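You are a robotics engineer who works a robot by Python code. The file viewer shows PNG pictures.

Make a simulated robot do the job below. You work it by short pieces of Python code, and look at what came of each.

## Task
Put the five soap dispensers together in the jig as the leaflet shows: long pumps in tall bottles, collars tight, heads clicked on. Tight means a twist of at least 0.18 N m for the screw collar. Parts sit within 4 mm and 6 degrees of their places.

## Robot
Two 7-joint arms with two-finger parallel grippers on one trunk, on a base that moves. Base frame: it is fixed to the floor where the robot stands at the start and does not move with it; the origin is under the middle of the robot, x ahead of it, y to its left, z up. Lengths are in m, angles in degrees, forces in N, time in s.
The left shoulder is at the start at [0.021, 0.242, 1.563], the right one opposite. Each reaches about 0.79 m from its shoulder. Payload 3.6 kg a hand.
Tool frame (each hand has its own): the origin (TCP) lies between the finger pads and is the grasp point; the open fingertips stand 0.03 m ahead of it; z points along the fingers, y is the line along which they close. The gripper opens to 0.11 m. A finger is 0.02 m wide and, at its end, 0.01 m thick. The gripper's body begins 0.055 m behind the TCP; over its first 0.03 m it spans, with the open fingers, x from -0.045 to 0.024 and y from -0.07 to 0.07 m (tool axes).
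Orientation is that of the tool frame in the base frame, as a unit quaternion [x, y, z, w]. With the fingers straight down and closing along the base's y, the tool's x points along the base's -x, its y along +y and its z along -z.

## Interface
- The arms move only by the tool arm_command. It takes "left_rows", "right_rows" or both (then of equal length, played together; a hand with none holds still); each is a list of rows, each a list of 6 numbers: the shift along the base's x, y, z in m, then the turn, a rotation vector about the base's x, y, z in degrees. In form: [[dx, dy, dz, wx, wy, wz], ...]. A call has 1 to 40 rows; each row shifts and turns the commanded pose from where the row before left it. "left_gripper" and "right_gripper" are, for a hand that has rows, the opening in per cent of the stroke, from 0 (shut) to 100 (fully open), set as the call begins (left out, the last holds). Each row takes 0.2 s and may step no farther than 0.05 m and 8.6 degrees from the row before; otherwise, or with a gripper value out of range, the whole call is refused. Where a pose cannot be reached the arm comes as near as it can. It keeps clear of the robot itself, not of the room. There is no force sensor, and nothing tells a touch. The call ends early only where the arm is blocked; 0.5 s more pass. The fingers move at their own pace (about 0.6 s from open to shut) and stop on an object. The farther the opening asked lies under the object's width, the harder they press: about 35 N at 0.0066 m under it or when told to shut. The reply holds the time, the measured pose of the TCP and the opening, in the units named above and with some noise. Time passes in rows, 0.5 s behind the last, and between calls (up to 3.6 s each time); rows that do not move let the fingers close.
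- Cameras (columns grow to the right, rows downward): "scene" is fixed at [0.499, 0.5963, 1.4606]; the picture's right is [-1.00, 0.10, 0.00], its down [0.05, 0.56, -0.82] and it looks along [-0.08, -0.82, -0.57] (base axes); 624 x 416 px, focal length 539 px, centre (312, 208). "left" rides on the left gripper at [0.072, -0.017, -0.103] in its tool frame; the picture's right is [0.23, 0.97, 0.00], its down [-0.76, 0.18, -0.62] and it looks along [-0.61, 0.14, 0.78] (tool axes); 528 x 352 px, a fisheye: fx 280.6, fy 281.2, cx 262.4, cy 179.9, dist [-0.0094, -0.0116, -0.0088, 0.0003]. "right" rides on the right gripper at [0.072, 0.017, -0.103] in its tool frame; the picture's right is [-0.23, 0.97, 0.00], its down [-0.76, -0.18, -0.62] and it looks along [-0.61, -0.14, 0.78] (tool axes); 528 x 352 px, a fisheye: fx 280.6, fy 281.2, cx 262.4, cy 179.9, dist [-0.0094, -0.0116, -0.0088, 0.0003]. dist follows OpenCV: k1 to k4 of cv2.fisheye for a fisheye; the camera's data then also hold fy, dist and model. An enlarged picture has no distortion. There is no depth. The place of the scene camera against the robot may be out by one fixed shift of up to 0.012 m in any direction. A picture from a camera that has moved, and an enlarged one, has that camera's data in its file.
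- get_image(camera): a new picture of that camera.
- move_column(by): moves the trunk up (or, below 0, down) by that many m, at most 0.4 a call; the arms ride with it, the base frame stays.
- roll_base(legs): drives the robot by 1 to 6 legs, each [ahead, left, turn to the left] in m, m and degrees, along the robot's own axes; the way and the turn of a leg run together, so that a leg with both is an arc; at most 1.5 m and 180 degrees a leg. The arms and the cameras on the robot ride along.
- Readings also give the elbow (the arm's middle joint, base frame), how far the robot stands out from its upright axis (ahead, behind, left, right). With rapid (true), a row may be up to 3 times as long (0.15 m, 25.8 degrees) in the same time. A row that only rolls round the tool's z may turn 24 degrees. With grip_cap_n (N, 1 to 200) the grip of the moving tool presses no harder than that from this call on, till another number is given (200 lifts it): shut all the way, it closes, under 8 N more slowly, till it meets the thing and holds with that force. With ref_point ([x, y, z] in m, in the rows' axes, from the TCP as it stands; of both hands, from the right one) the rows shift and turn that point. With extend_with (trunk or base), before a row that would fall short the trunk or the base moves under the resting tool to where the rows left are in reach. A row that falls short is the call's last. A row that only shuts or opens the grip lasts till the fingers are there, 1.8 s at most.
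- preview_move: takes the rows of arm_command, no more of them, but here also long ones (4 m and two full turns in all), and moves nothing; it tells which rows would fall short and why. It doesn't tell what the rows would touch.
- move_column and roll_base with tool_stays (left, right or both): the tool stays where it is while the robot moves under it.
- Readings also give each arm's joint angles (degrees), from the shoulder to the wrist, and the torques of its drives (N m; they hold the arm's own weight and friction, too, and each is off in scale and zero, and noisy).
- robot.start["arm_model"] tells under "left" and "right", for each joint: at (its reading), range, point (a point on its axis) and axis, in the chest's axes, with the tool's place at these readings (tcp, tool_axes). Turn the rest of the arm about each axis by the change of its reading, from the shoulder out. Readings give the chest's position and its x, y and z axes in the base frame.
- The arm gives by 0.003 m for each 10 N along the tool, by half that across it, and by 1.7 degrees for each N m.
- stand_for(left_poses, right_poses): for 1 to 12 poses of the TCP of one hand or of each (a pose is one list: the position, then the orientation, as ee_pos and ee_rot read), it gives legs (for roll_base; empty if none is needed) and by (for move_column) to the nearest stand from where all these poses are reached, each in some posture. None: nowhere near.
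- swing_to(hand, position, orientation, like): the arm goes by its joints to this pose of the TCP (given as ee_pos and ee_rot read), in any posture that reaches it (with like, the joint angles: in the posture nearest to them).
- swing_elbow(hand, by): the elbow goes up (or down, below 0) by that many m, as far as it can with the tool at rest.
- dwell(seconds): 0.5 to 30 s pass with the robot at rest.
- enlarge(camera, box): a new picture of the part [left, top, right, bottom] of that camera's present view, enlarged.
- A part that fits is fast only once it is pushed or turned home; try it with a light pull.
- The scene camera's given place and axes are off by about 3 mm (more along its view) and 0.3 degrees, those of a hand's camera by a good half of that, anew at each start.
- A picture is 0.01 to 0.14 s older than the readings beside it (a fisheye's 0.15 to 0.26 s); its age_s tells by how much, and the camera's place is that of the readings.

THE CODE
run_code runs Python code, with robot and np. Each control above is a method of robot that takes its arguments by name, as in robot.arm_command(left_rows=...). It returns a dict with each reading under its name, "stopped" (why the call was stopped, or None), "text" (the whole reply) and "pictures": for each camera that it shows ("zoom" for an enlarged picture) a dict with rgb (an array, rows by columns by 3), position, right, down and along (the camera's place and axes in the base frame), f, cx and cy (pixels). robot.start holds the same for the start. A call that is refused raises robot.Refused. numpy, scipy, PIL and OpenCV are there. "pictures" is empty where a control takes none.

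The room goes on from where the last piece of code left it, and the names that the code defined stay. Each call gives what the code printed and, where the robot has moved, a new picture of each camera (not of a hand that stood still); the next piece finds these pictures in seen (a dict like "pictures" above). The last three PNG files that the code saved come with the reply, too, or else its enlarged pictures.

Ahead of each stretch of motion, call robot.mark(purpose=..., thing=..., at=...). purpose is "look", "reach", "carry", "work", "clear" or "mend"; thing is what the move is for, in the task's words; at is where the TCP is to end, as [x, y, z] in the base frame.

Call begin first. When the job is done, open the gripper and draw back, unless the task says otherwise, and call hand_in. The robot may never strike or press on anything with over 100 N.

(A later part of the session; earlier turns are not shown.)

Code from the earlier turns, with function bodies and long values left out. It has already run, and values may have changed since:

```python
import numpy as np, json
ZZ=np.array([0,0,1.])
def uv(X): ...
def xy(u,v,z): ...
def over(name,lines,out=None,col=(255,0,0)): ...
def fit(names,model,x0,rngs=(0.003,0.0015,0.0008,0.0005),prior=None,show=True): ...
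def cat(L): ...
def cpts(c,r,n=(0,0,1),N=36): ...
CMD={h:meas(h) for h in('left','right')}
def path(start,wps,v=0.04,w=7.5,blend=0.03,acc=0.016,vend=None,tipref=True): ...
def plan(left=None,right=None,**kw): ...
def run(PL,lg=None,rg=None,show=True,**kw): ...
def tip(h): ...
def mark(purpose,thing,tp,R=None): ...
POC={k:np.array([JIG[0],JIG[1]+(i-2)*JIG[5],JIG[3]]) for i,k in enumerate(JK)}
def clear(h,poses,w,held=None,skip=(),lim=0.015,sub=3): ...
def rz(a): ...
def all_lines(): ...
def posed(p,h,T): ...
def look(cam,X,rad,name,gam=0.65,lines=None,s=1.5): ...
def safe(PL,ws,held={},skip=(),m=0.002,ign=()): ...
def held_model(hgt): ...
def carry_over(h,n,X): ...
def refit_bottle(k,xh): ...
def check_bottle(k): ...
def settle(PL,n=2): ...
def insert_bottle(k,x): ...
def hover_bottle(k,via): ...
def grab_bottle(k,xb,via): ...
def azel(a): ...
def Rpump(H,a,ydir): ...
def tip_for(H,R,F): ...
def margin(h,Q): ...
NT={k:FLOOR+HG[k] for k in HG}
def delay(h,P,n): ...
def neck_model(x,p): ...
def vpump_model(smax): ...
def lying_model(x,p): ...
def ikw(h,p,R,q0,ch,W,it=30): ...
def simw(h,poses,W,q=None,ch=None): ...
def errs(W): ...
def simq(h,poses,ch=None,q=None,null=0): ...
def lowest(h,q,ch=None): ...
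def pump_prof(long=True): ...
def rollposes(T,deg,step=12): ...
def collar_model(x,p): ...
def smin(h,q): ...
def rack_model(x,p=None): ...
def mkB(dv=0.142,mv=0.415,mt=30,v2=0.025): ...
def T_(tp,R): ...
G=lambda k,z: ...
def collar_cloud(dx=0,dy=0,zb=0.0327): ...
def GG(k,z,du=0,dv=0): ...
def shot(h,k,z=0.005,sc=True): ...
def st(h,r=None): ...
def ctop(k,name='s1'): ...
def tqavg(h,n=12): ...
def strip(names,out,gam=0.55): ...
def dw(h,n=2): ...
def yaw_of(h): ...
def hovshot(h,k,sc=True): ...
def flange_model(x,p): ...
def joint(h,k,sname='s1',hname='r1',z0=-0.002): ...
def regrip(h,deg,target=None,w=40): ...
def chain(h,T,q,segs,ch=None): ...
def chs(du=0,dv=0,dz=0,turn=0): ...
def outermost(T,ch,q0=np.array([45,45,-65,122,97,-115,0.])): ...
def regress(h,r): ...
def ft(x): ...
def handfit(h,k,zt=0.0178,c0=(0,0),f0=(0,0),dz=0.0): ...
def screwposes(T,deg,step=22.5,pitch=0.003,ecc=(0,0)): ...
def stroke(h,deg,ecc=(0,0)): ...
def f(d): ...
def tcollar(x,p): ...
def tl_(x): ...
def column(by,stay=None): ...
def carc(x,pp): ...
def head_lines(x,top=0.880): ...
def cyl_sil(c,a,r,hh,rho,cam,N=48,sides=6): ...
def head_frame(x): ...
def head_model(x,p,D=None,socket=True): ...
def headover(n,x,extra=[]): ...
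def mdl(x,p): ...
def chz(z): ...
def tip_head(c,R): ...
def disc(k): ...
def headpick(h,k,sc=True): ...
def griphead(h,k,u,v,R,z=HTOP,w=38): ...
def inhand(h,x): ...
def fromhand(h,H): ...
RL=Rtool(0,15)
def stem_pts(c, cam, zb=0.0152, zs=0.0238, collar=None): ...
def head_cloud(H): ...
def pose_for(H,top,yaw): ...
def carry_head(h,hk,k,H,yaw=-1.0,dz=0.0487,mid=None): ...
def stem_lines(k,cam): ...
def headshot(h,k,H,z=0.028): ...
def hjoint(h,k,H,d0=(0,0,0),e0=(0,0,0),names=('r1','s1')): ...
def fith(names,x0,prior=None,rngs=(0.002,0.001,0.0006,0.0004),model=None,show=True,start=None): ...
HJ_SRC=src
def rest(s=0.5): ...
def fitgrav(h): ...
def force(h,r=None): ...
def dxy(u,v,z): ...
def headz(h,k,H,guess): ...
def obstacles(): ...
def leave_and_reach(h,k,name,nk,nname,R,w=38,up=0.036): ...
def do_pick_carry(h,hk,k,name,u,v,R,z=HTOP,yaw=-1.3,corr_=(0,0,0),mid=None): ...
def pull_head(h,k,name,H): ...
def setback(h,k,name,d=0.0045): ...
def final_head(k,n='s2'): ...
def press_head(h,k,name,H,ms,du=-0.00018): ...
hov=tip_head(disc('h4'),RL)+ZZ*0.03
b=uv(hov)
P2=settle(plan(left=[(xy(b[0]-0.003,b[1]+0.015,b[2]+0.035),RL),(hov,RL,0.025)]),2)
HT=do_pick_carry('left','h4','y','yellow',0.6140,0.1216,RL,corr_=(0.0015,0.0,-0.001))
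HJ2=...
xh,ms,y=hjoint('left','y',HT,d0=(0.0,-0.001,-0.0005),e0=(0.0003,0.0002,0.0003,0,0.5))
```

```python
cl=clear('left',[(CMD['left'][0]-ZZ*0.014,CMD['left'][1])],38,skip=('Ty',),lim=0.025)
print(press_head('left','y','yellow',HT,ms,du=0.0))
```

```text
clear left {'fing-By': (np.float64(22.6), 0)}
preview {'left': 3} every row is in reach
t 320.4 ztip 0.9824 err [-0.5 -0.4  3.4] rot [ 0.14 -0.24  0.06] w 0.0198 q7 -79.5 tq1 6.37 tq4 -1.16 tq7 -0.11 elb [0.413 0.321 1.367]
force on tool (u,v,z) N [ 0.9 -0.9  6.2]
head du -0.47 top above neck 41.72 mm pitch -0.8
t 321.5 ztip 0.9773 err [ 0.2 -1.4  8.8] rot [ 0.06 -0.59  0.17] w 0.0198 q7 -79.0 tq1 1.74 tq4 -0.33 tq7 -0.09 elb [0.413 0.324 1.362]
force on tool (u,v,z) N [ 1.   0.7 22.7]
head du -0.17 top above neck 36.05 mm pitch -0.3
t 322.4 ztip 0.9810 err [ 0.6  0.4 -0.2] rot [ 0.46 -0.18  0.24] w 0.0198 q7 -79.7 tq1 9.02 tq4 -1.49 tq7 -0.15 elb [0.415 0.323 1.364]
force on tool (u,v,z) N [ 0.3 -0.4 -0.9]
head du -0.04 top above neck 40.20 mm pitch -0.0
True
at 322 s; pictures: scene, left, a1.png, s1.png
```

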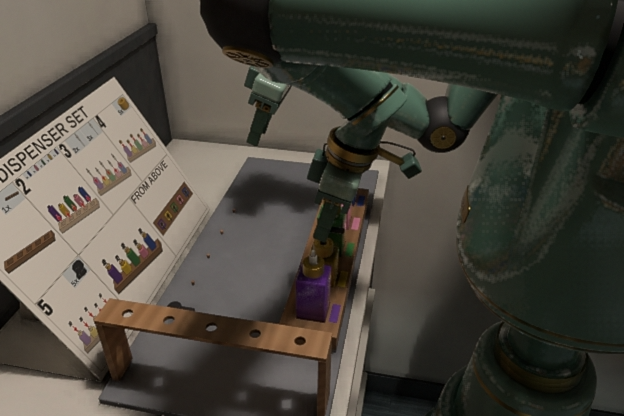

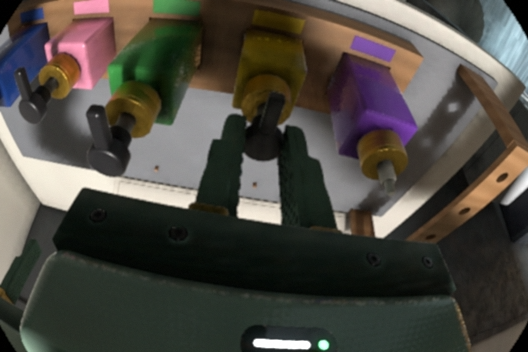

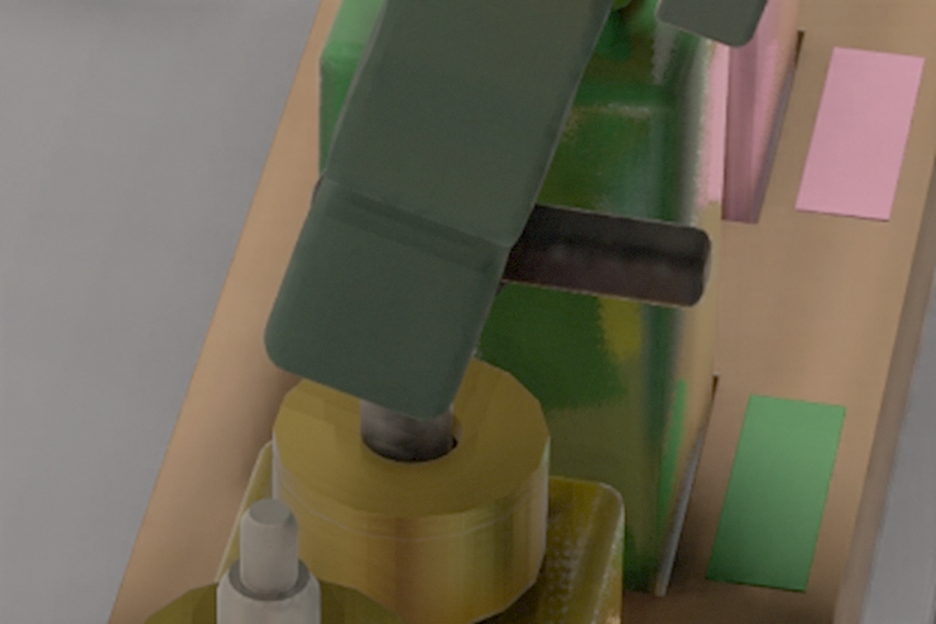

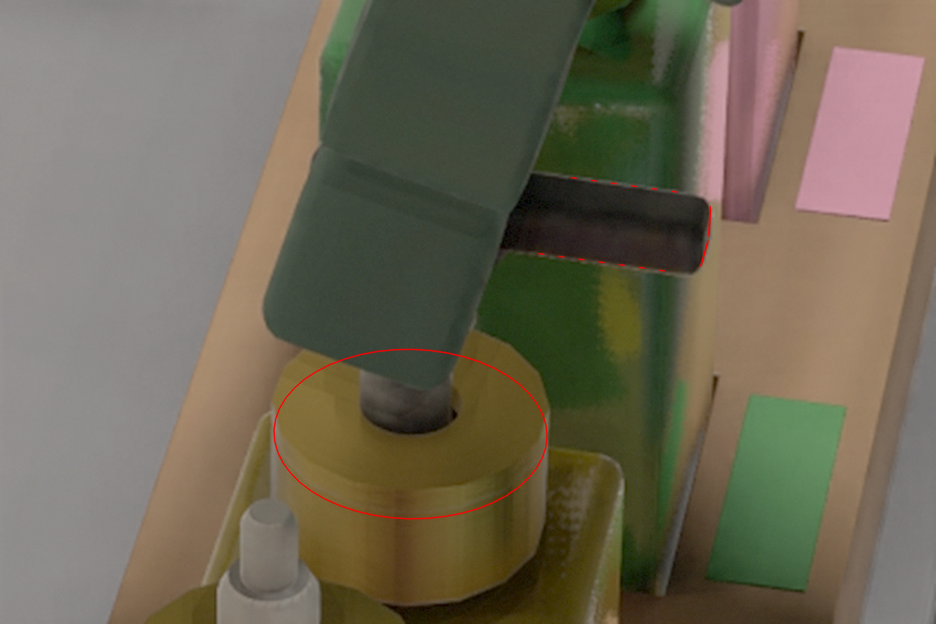

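```python
setback('left','y','yellow',0.005)
if leave_and_reach('left','y','yellow','h5','purple',RL):
    x=headpick('left','h5');final_head('y')
```

```text
t 323.0 ztip 0.9779 err [ 0.2 -0.1  1.7] rot [ 0.46 -0.18  0.24] w 0.0198 q7 -79.4 tq1 8.83 tq4 -1.52 tq7 -0.17 elb [0.418 0.323 1.36 ]
force on tool (u,v,z) N [ 0.  -0.2  1.1]
preview {'left': 4} every row is in reach
clear left {'fing-Ty': (np.float64(7.5), 0), 'fing-Sy': (np.float64(14.6), 0)}
t 324.5 ztip 1.0134 err [-0.3 -0.9  1.2] rot [ 0.35 -0.19  0.22] w 0.0376 q7 -81.2 tq1 8.47 tq4 -2.05 tq7 -0.15 elb [0.415 0.325 1.387]
elbow v 0.33525245301027434 [  84.    3. -130.   62. -109.   51. -124.]
preview {'left': 12} every row is in reach
clear left {}
left t 327.1 tip [0.6152 0.1915 0.8993] err mm [0.2 0.3 0.5] deg [ 0.29  0.16 -0.15] w 0.0376 
    q [82.9, 4.2, -127.3, 62.5, -112.0, 53.4, -124.3] tq [13.71, 0.7, 4.94, -2.5, -0.5, -0.02, -0.06] elbow [0.409 0.368 1.284] chest z 1.3541
fit ['r1'] [ 0.6154  0.1911  0.8818 -0.3824] n 93 inl 0.98 med 0.04mm
fit ['r1'] [ 0.6159  0.1912  0.8812 -0.4663] n 93 inl 0.98 med 0.07mm
fit ['s2'] [ 0.4055  0.0958  0.9882 -1.0146 -0.3596] n 99 inl 1.00 med 0.05mm
y top 36.69 yaw -1.0 pitch -0.4
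at 327 s; pictures: scene, left, r1.png, s1.png, s2.png
```

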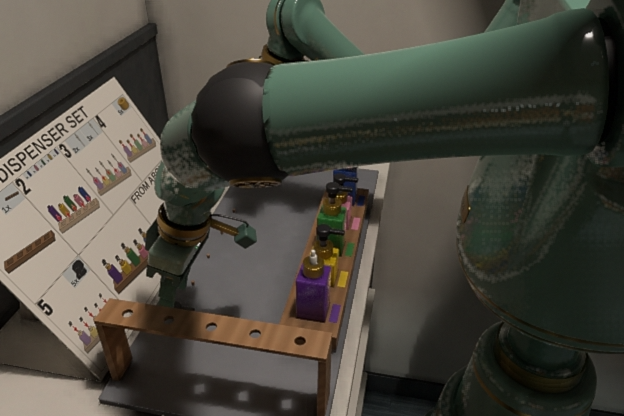

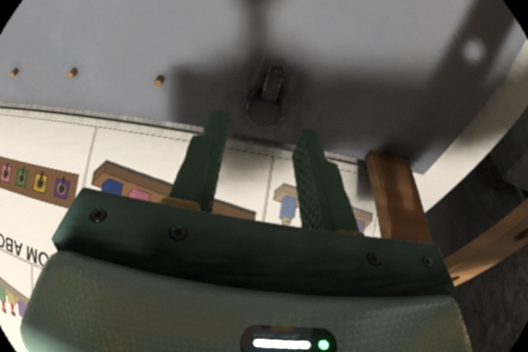

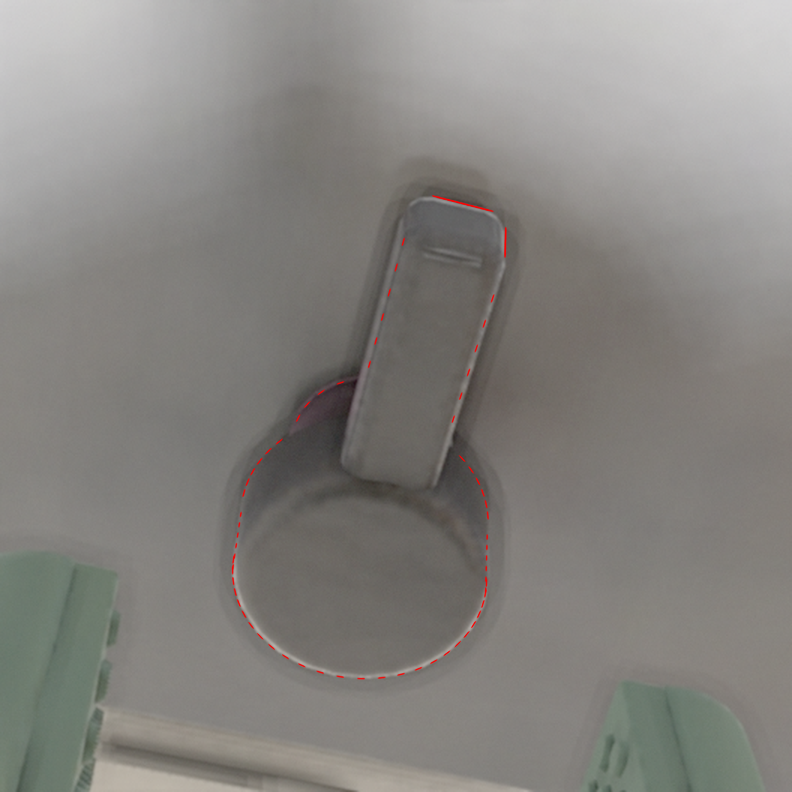

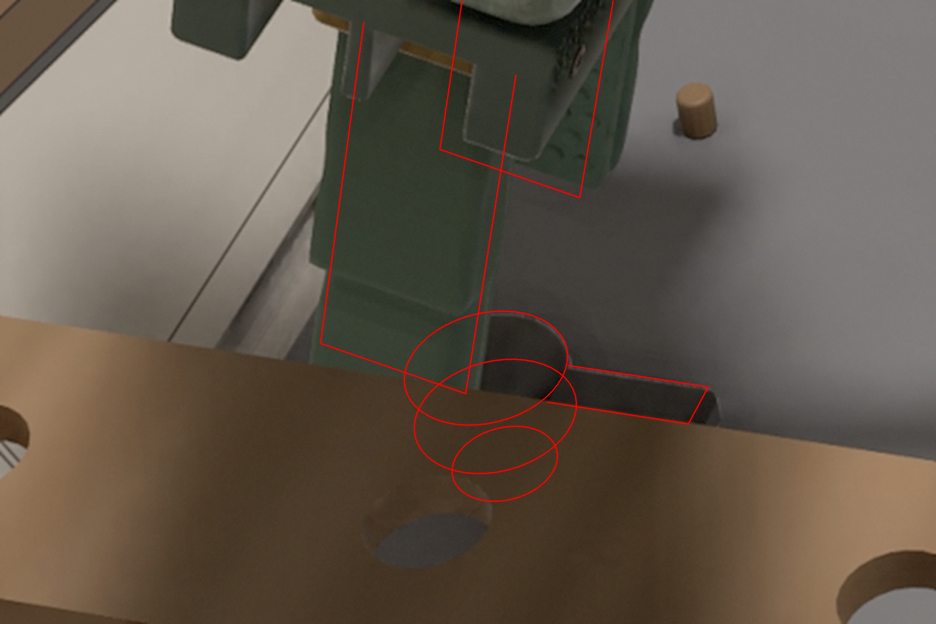

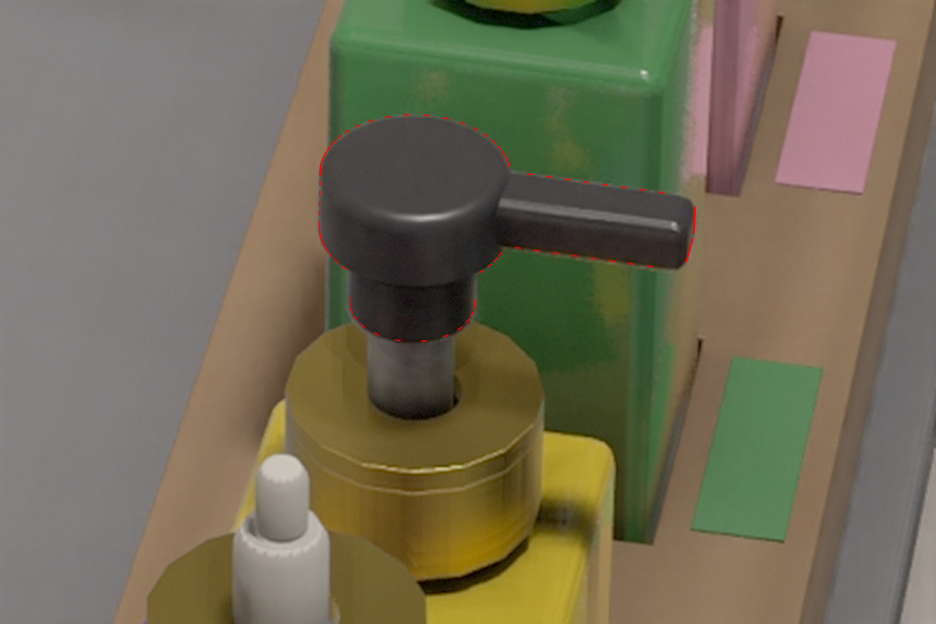

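```python
HT=do_pick_carry('left','h5','v','purple',0.6145,0.1911,RL,corr_=(0.0024,-0.0008,-0.001))
xh,ms,y=hjoint('left','v',HT,d0=(0.0,-0.0003,-0.0005),e0=(0.0,0.0005,0.0003,0,0.5))
```

```text
preview {'left': 3} every row is in reach
clear left {'fing-mat': (np.float64(4.2), 2)}
left t 328.1 tip [0.6169 0.1919 0.8695] err mm [0.4 0.7 0.7] deg [ 0.28  0.16 -0.04] w 0.0376 
    q [77.9, 2.0, -127.2, 54.9, -111.0, 51.3, -127.3] tq [13.01, -0.71, 4.4, -2.54, -0.49, 0.0, -0.07] elbow [0.403 0.359 1.26 ] chest z 1.3541
t 329.1 ztip 0.8695 err [0.1 0.4 0.7] rot [ 0.29  0.16 -0.15] w 0.02 q7 -127.3 tq1 12.54 tq4 -3.12 tq7 -0.11 elb [0.403 0.359 1.26 ]
elbow v 0.36302518684028495 [ 103.   10. -126.  123. -136.   74.  -81.]
preview {'left': 13} every row is in reach
clear left {'fing-mat': (np.float64(7.4), 0), 'held-mat': (np.float64(2.0), 0), 'held-Tv': (np.float64(5.7), 10), 'fing-Tv': (np.float64(13.4), 10)}
left t 331.8 tip [0.4079 0.1717 1.0169] err mm [ 1.  -0.1  0.1] deg [ 0.36  0.14 -0.25] w 0.02 
    q [104.6, 9.1, -126.6, 122.9, -134.7, 72.1, -80.3] tq [8.43, 0.78, 5.87, -1.12, -0.43, 0.28, -0.05] elbow [0.412 0.396 1.403] chest z 1.3528
[ 0.4058  0.1708  1.0282 -1.3    -0.      0.    ]
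fit ['r1', 's1'] [ 0.0004  0.0009 -0.0001 -0.0015  0.5063  0.0005 -0.0007 -0.0012 -0.      0.0002] n 194 inl 0.95 med 0.06mm
in-hand change mm [ 0.4   0.95 -0.07] tool offset [ 0.54 -0.72 -1.23] yaw -1.3 pitch 0.5 stem off [-0.01  0.23] mouth-stem mm [ 0.77  0.   28.01]
at 332 s; pictures: scene, left, r1.png, s1.png
```

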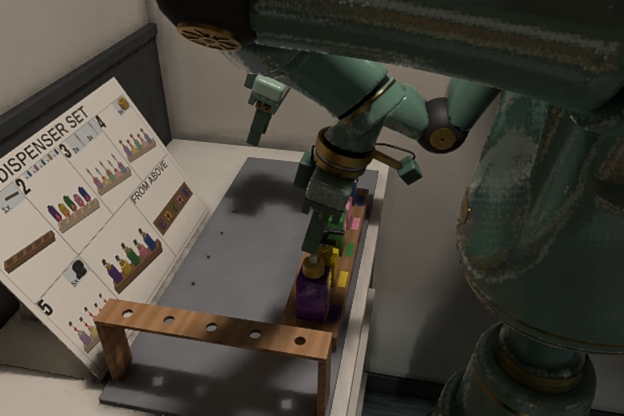

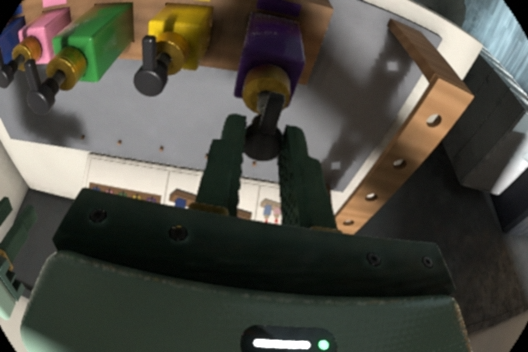

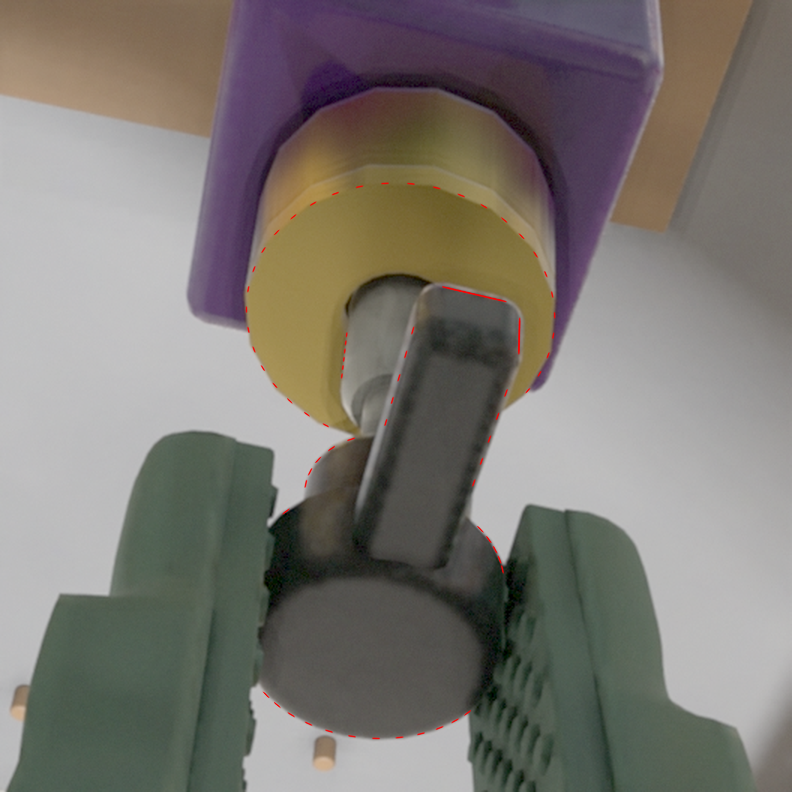

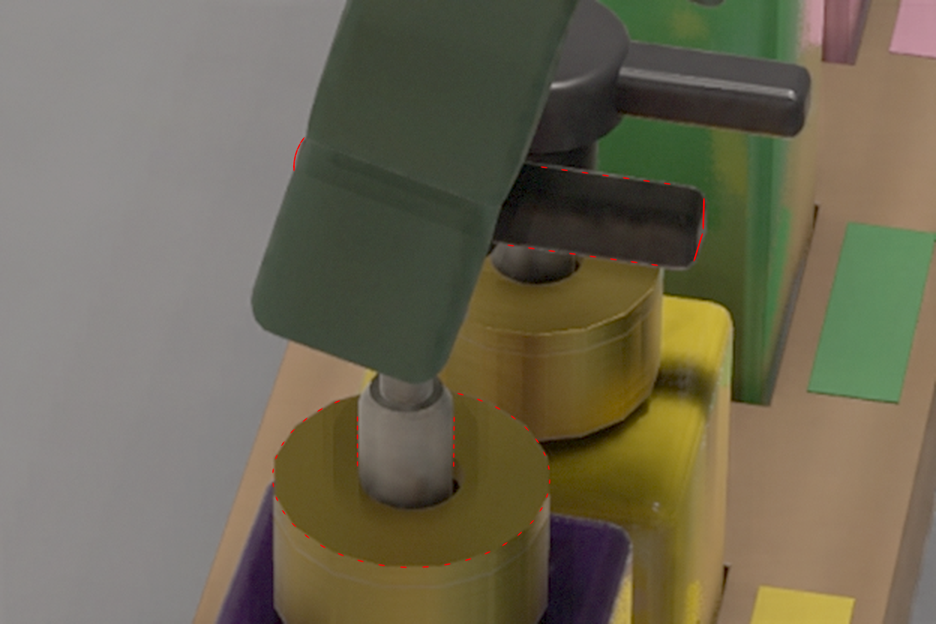

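```python
print(press_head('left','v','purple',HT,ms,du=0.0001))
```

```text
preview {'left': 3} every row is in reach
t 333.2 ztip 1.0114 err [ 0.6 -0.8  4.2] rot [ 0.39 -0.09 -0.25] w 0.02 q7 -79.5 tq1 6.92 tq4 -0.62 tq7 -0.09 elb [0.416 0.394 1.396]
force on tool (u,v,z) N [0.7 0.4 6.3]
head du -0.09 top above neck 41.34 mm pitch -0.7
t 334.3 ztip 1.0071 err [ 0.1 -1.5 10.3] rot [ 0.22 -0.57 -0.15] w 0.02 q7 -78.7 tq1 2.32 tq4 -0.51 tq7 -0.07 elb [0.415 0.392 1.396]
force on tool (u,v,z) N [ 0.9  1.9 21.4]
head du -0.38 top above neck 36.10 mm pitch 0.0
t 335.4 ztip 1.0105 err [ 0.4 -1.6  0.8] rot [ 0.25  0.12 -0.27] w 0.02 q7 -79.6 tq1 9.38 tq4 -1.27 tq7 -0.18 elb [0.418 0.397 1.4  ]
force on tool (u,v,z) N [ 0.2 -0.3 -1.3]
head du -0.05 top above neck 40.76 mm pitch -0.5
True
at 335 s; pictures: scene, left, a1.png, s1.png
```

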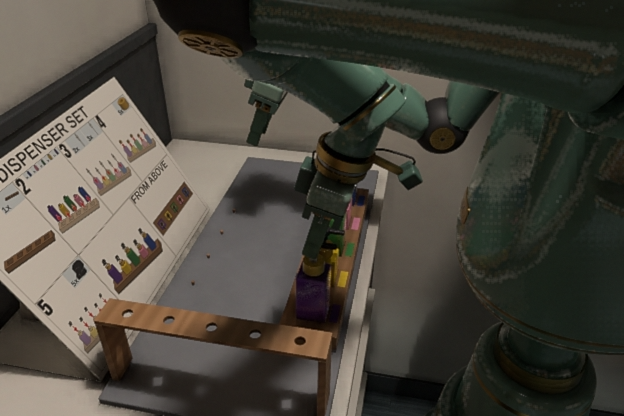

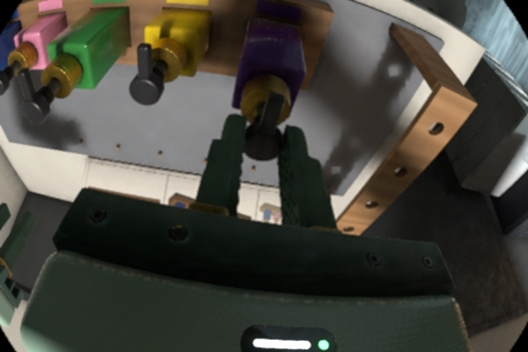

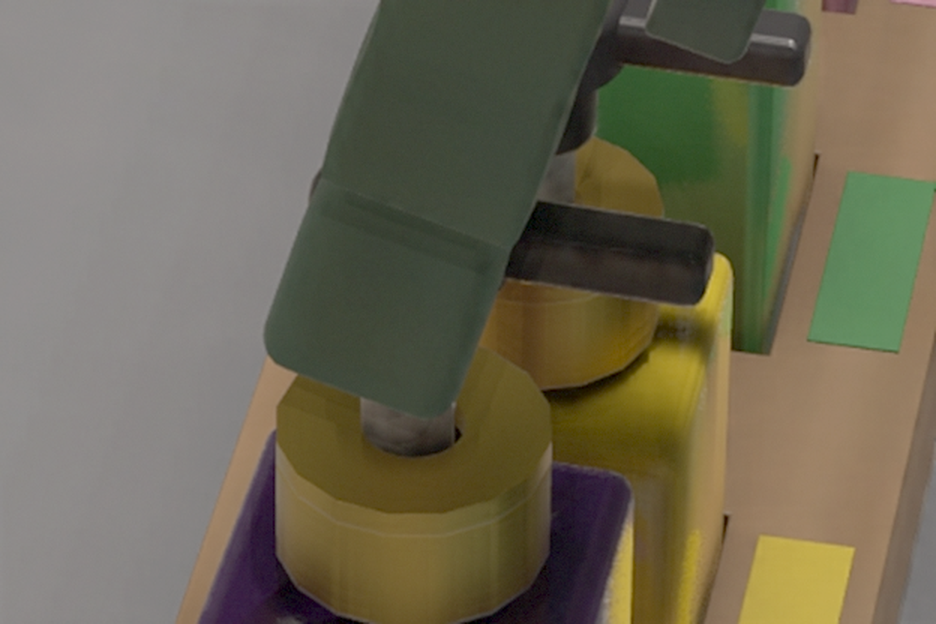

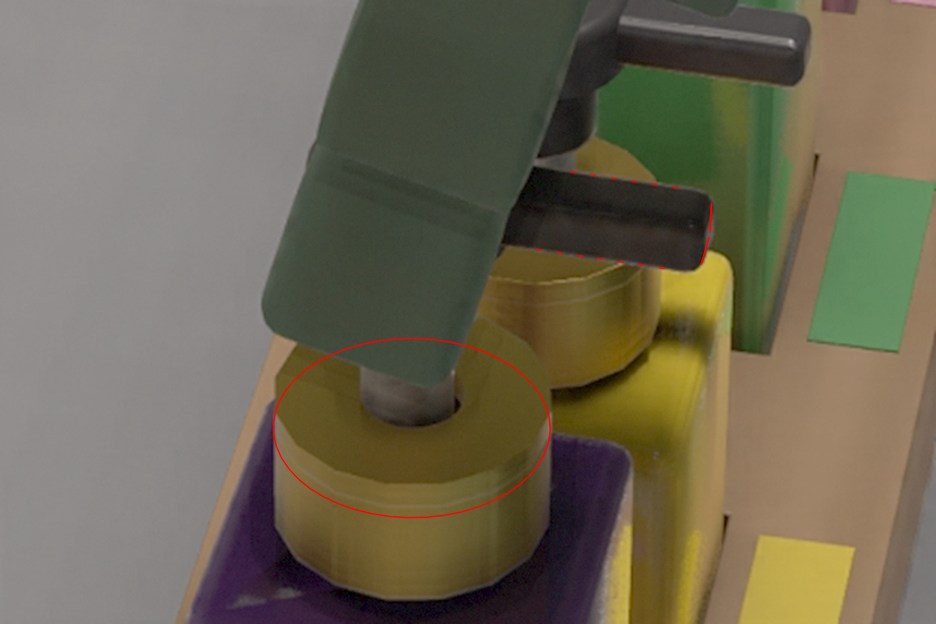

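```python
setback('left','v','purple',0.0055)
t0=tip('left');R0_=CMD['left'][1];parkL=xy(0.54,0.235,1.07)
P={'left':delay('left',path(CMD['left'],[(t0+ZZ*0.045,R0_,0.03),(parkL,RL)]),1)}
if safe(P,{'left':50},ign=('fing-Tv',)):
    mark('clear','head on the purple bottle',parkL,RL);run(settle(P,2),lg=50)
    for k in 'bpgyv':
        final_head(k,'f'+k)
        xc=fit(['f'+k],lambda x,p:cpts(xy(x[0],x[1],NT[k]+0.005),0.0147,N=48),POC[k][:2],rngs=(0.0015,0.0008,0.0005),show=False);print('   collar off mm',np.round((xc-POC[k][:2])*1000,2))
    look('scene',xy(0.405,0.03,0.95),0.17,'s1',lines=all_lines());over('s1',[],'a1')
```

```text
t 336.3 ztip 1.0055 err [ 1.4 -0.8  1.3] rot [ 0.28 -0.1  -0.26] w 0.02 q7 -79.0 tq1 7.69 tq4 -0.75 tq7 -0.08 elb [0.417 0.395 1.392]
force on tool (u,v,z) N [ 0.4 -0.6  3.1]
preview {'left': 9} every row is in reach
clear left {'fing-Tv': (np.float64(13.3), 1)}
left t 339.0 tip [0.5403 0.2354 1.0717] err mm [0.4 0.3 1.7] deg [ 0.07  0.13 -0.18] w 0.0499 
    q [111.5, 22.1, -126.9, 106.3, -114.1, 64.6, -112.7] tq [11.44, 0.78, 6.28, -2.53, -0.54, 0.12, -0.06] elbow [0.393 0.463 1.433] chest z 1.3522
fit ['fb'] [ 0.4048 -0.1282  1.0157 -0.2842 -0.127 ] n 101 inl 0.98 med 0.07mm
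b top 36.17 yaw -0.3 pitch -0.1
   collar off mm [-0.39 -1.03]
fit ['fp'] [ 0.4051 -0.0538  0.9884 -0.8921 -0.4118] n 91 inl 0.99 med 0.05mm
p top 36.92 yaw -0.9 pitch -0.4
   collar off mm [ 0.23 -0.36]
fit ['fg'] [ 0.4055  0.0215  1.016  -2.4613  0.4414] n 100 inl 0.95 med 0.09mm
g top 36.47 yaw -2.5 pitch 0.4
   collar off mm [-0.08 -0.12]
fit ['fy'] [ 0.4055  0.0958  0.9881 -1.0507 -0.3342] n 101 inl 0.98 med 0.06mm
y top 36.65 yaw -1.1 pitch -0.3
   collar off mm [ 0.02 -0.57]
fit ['fv'] [ 0.4057  0.1708  1.0157 -0.3137 -0.3734] n 99 inl 0.98 med 0.06mm
v top 36.19 yaw -0.3 pitch -0.4
   collar off mm [ 0.09 -0.32]
at 339 s; pictures: scene, left, fv.png, s1.png, a1.png
```

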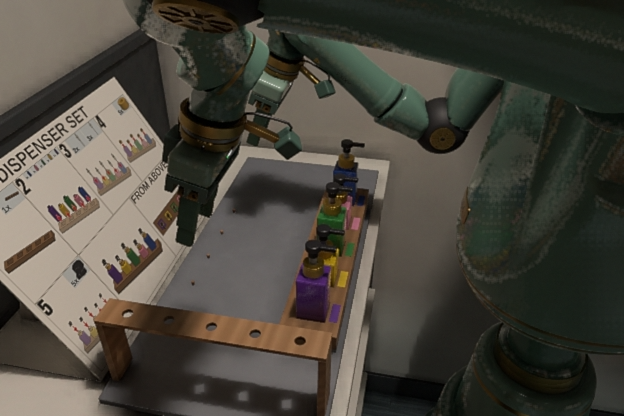

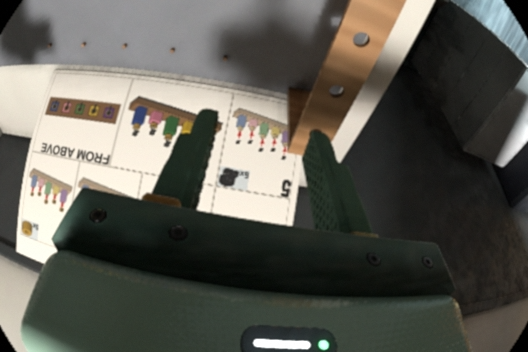

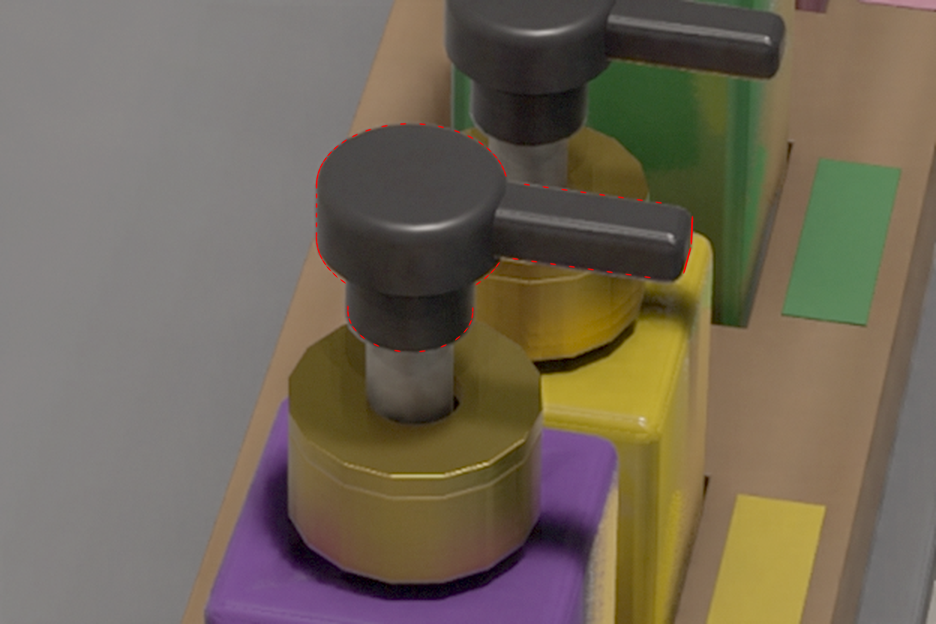

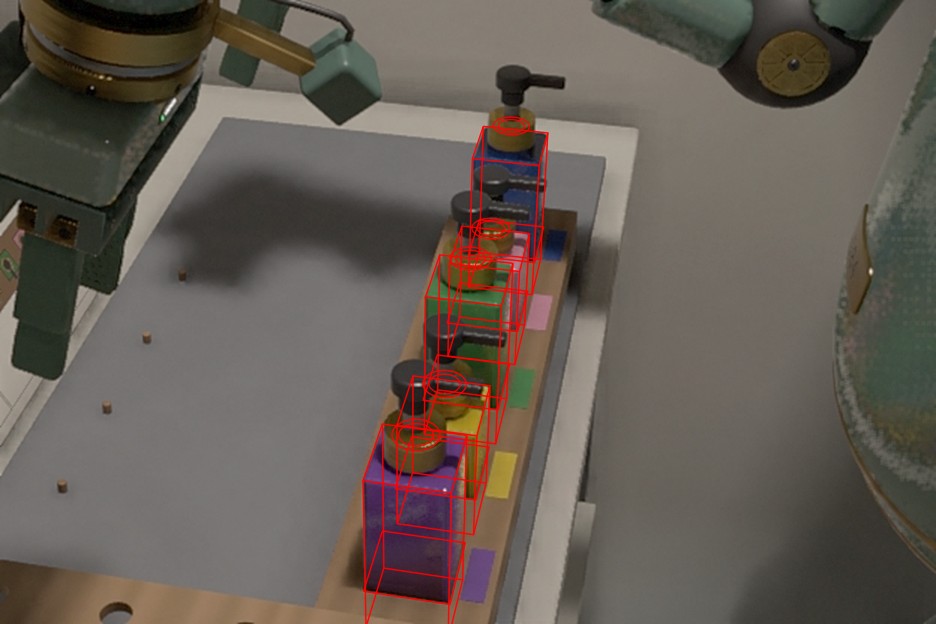

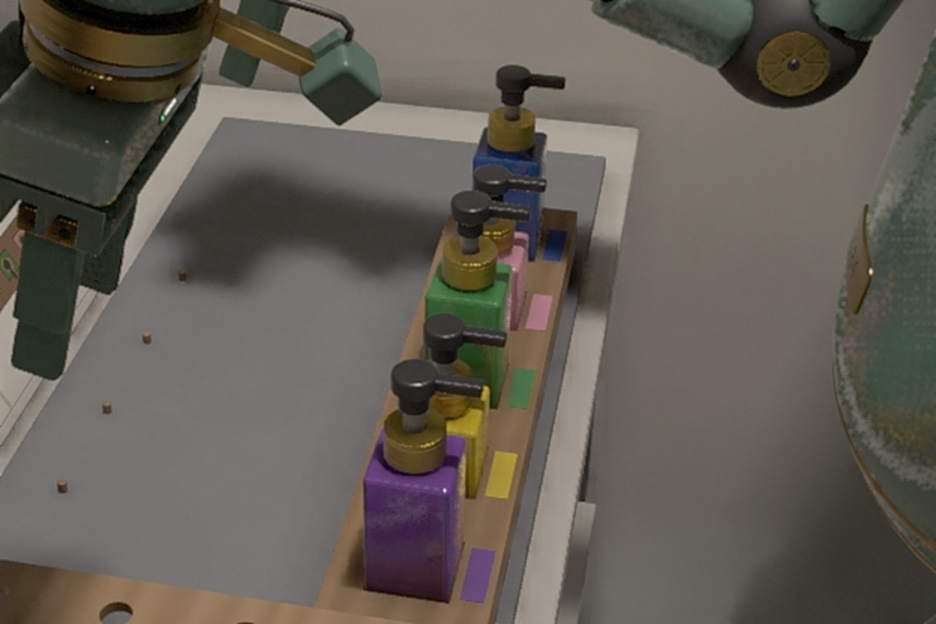

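Request:
hand_in()

```text
Handed in.
```

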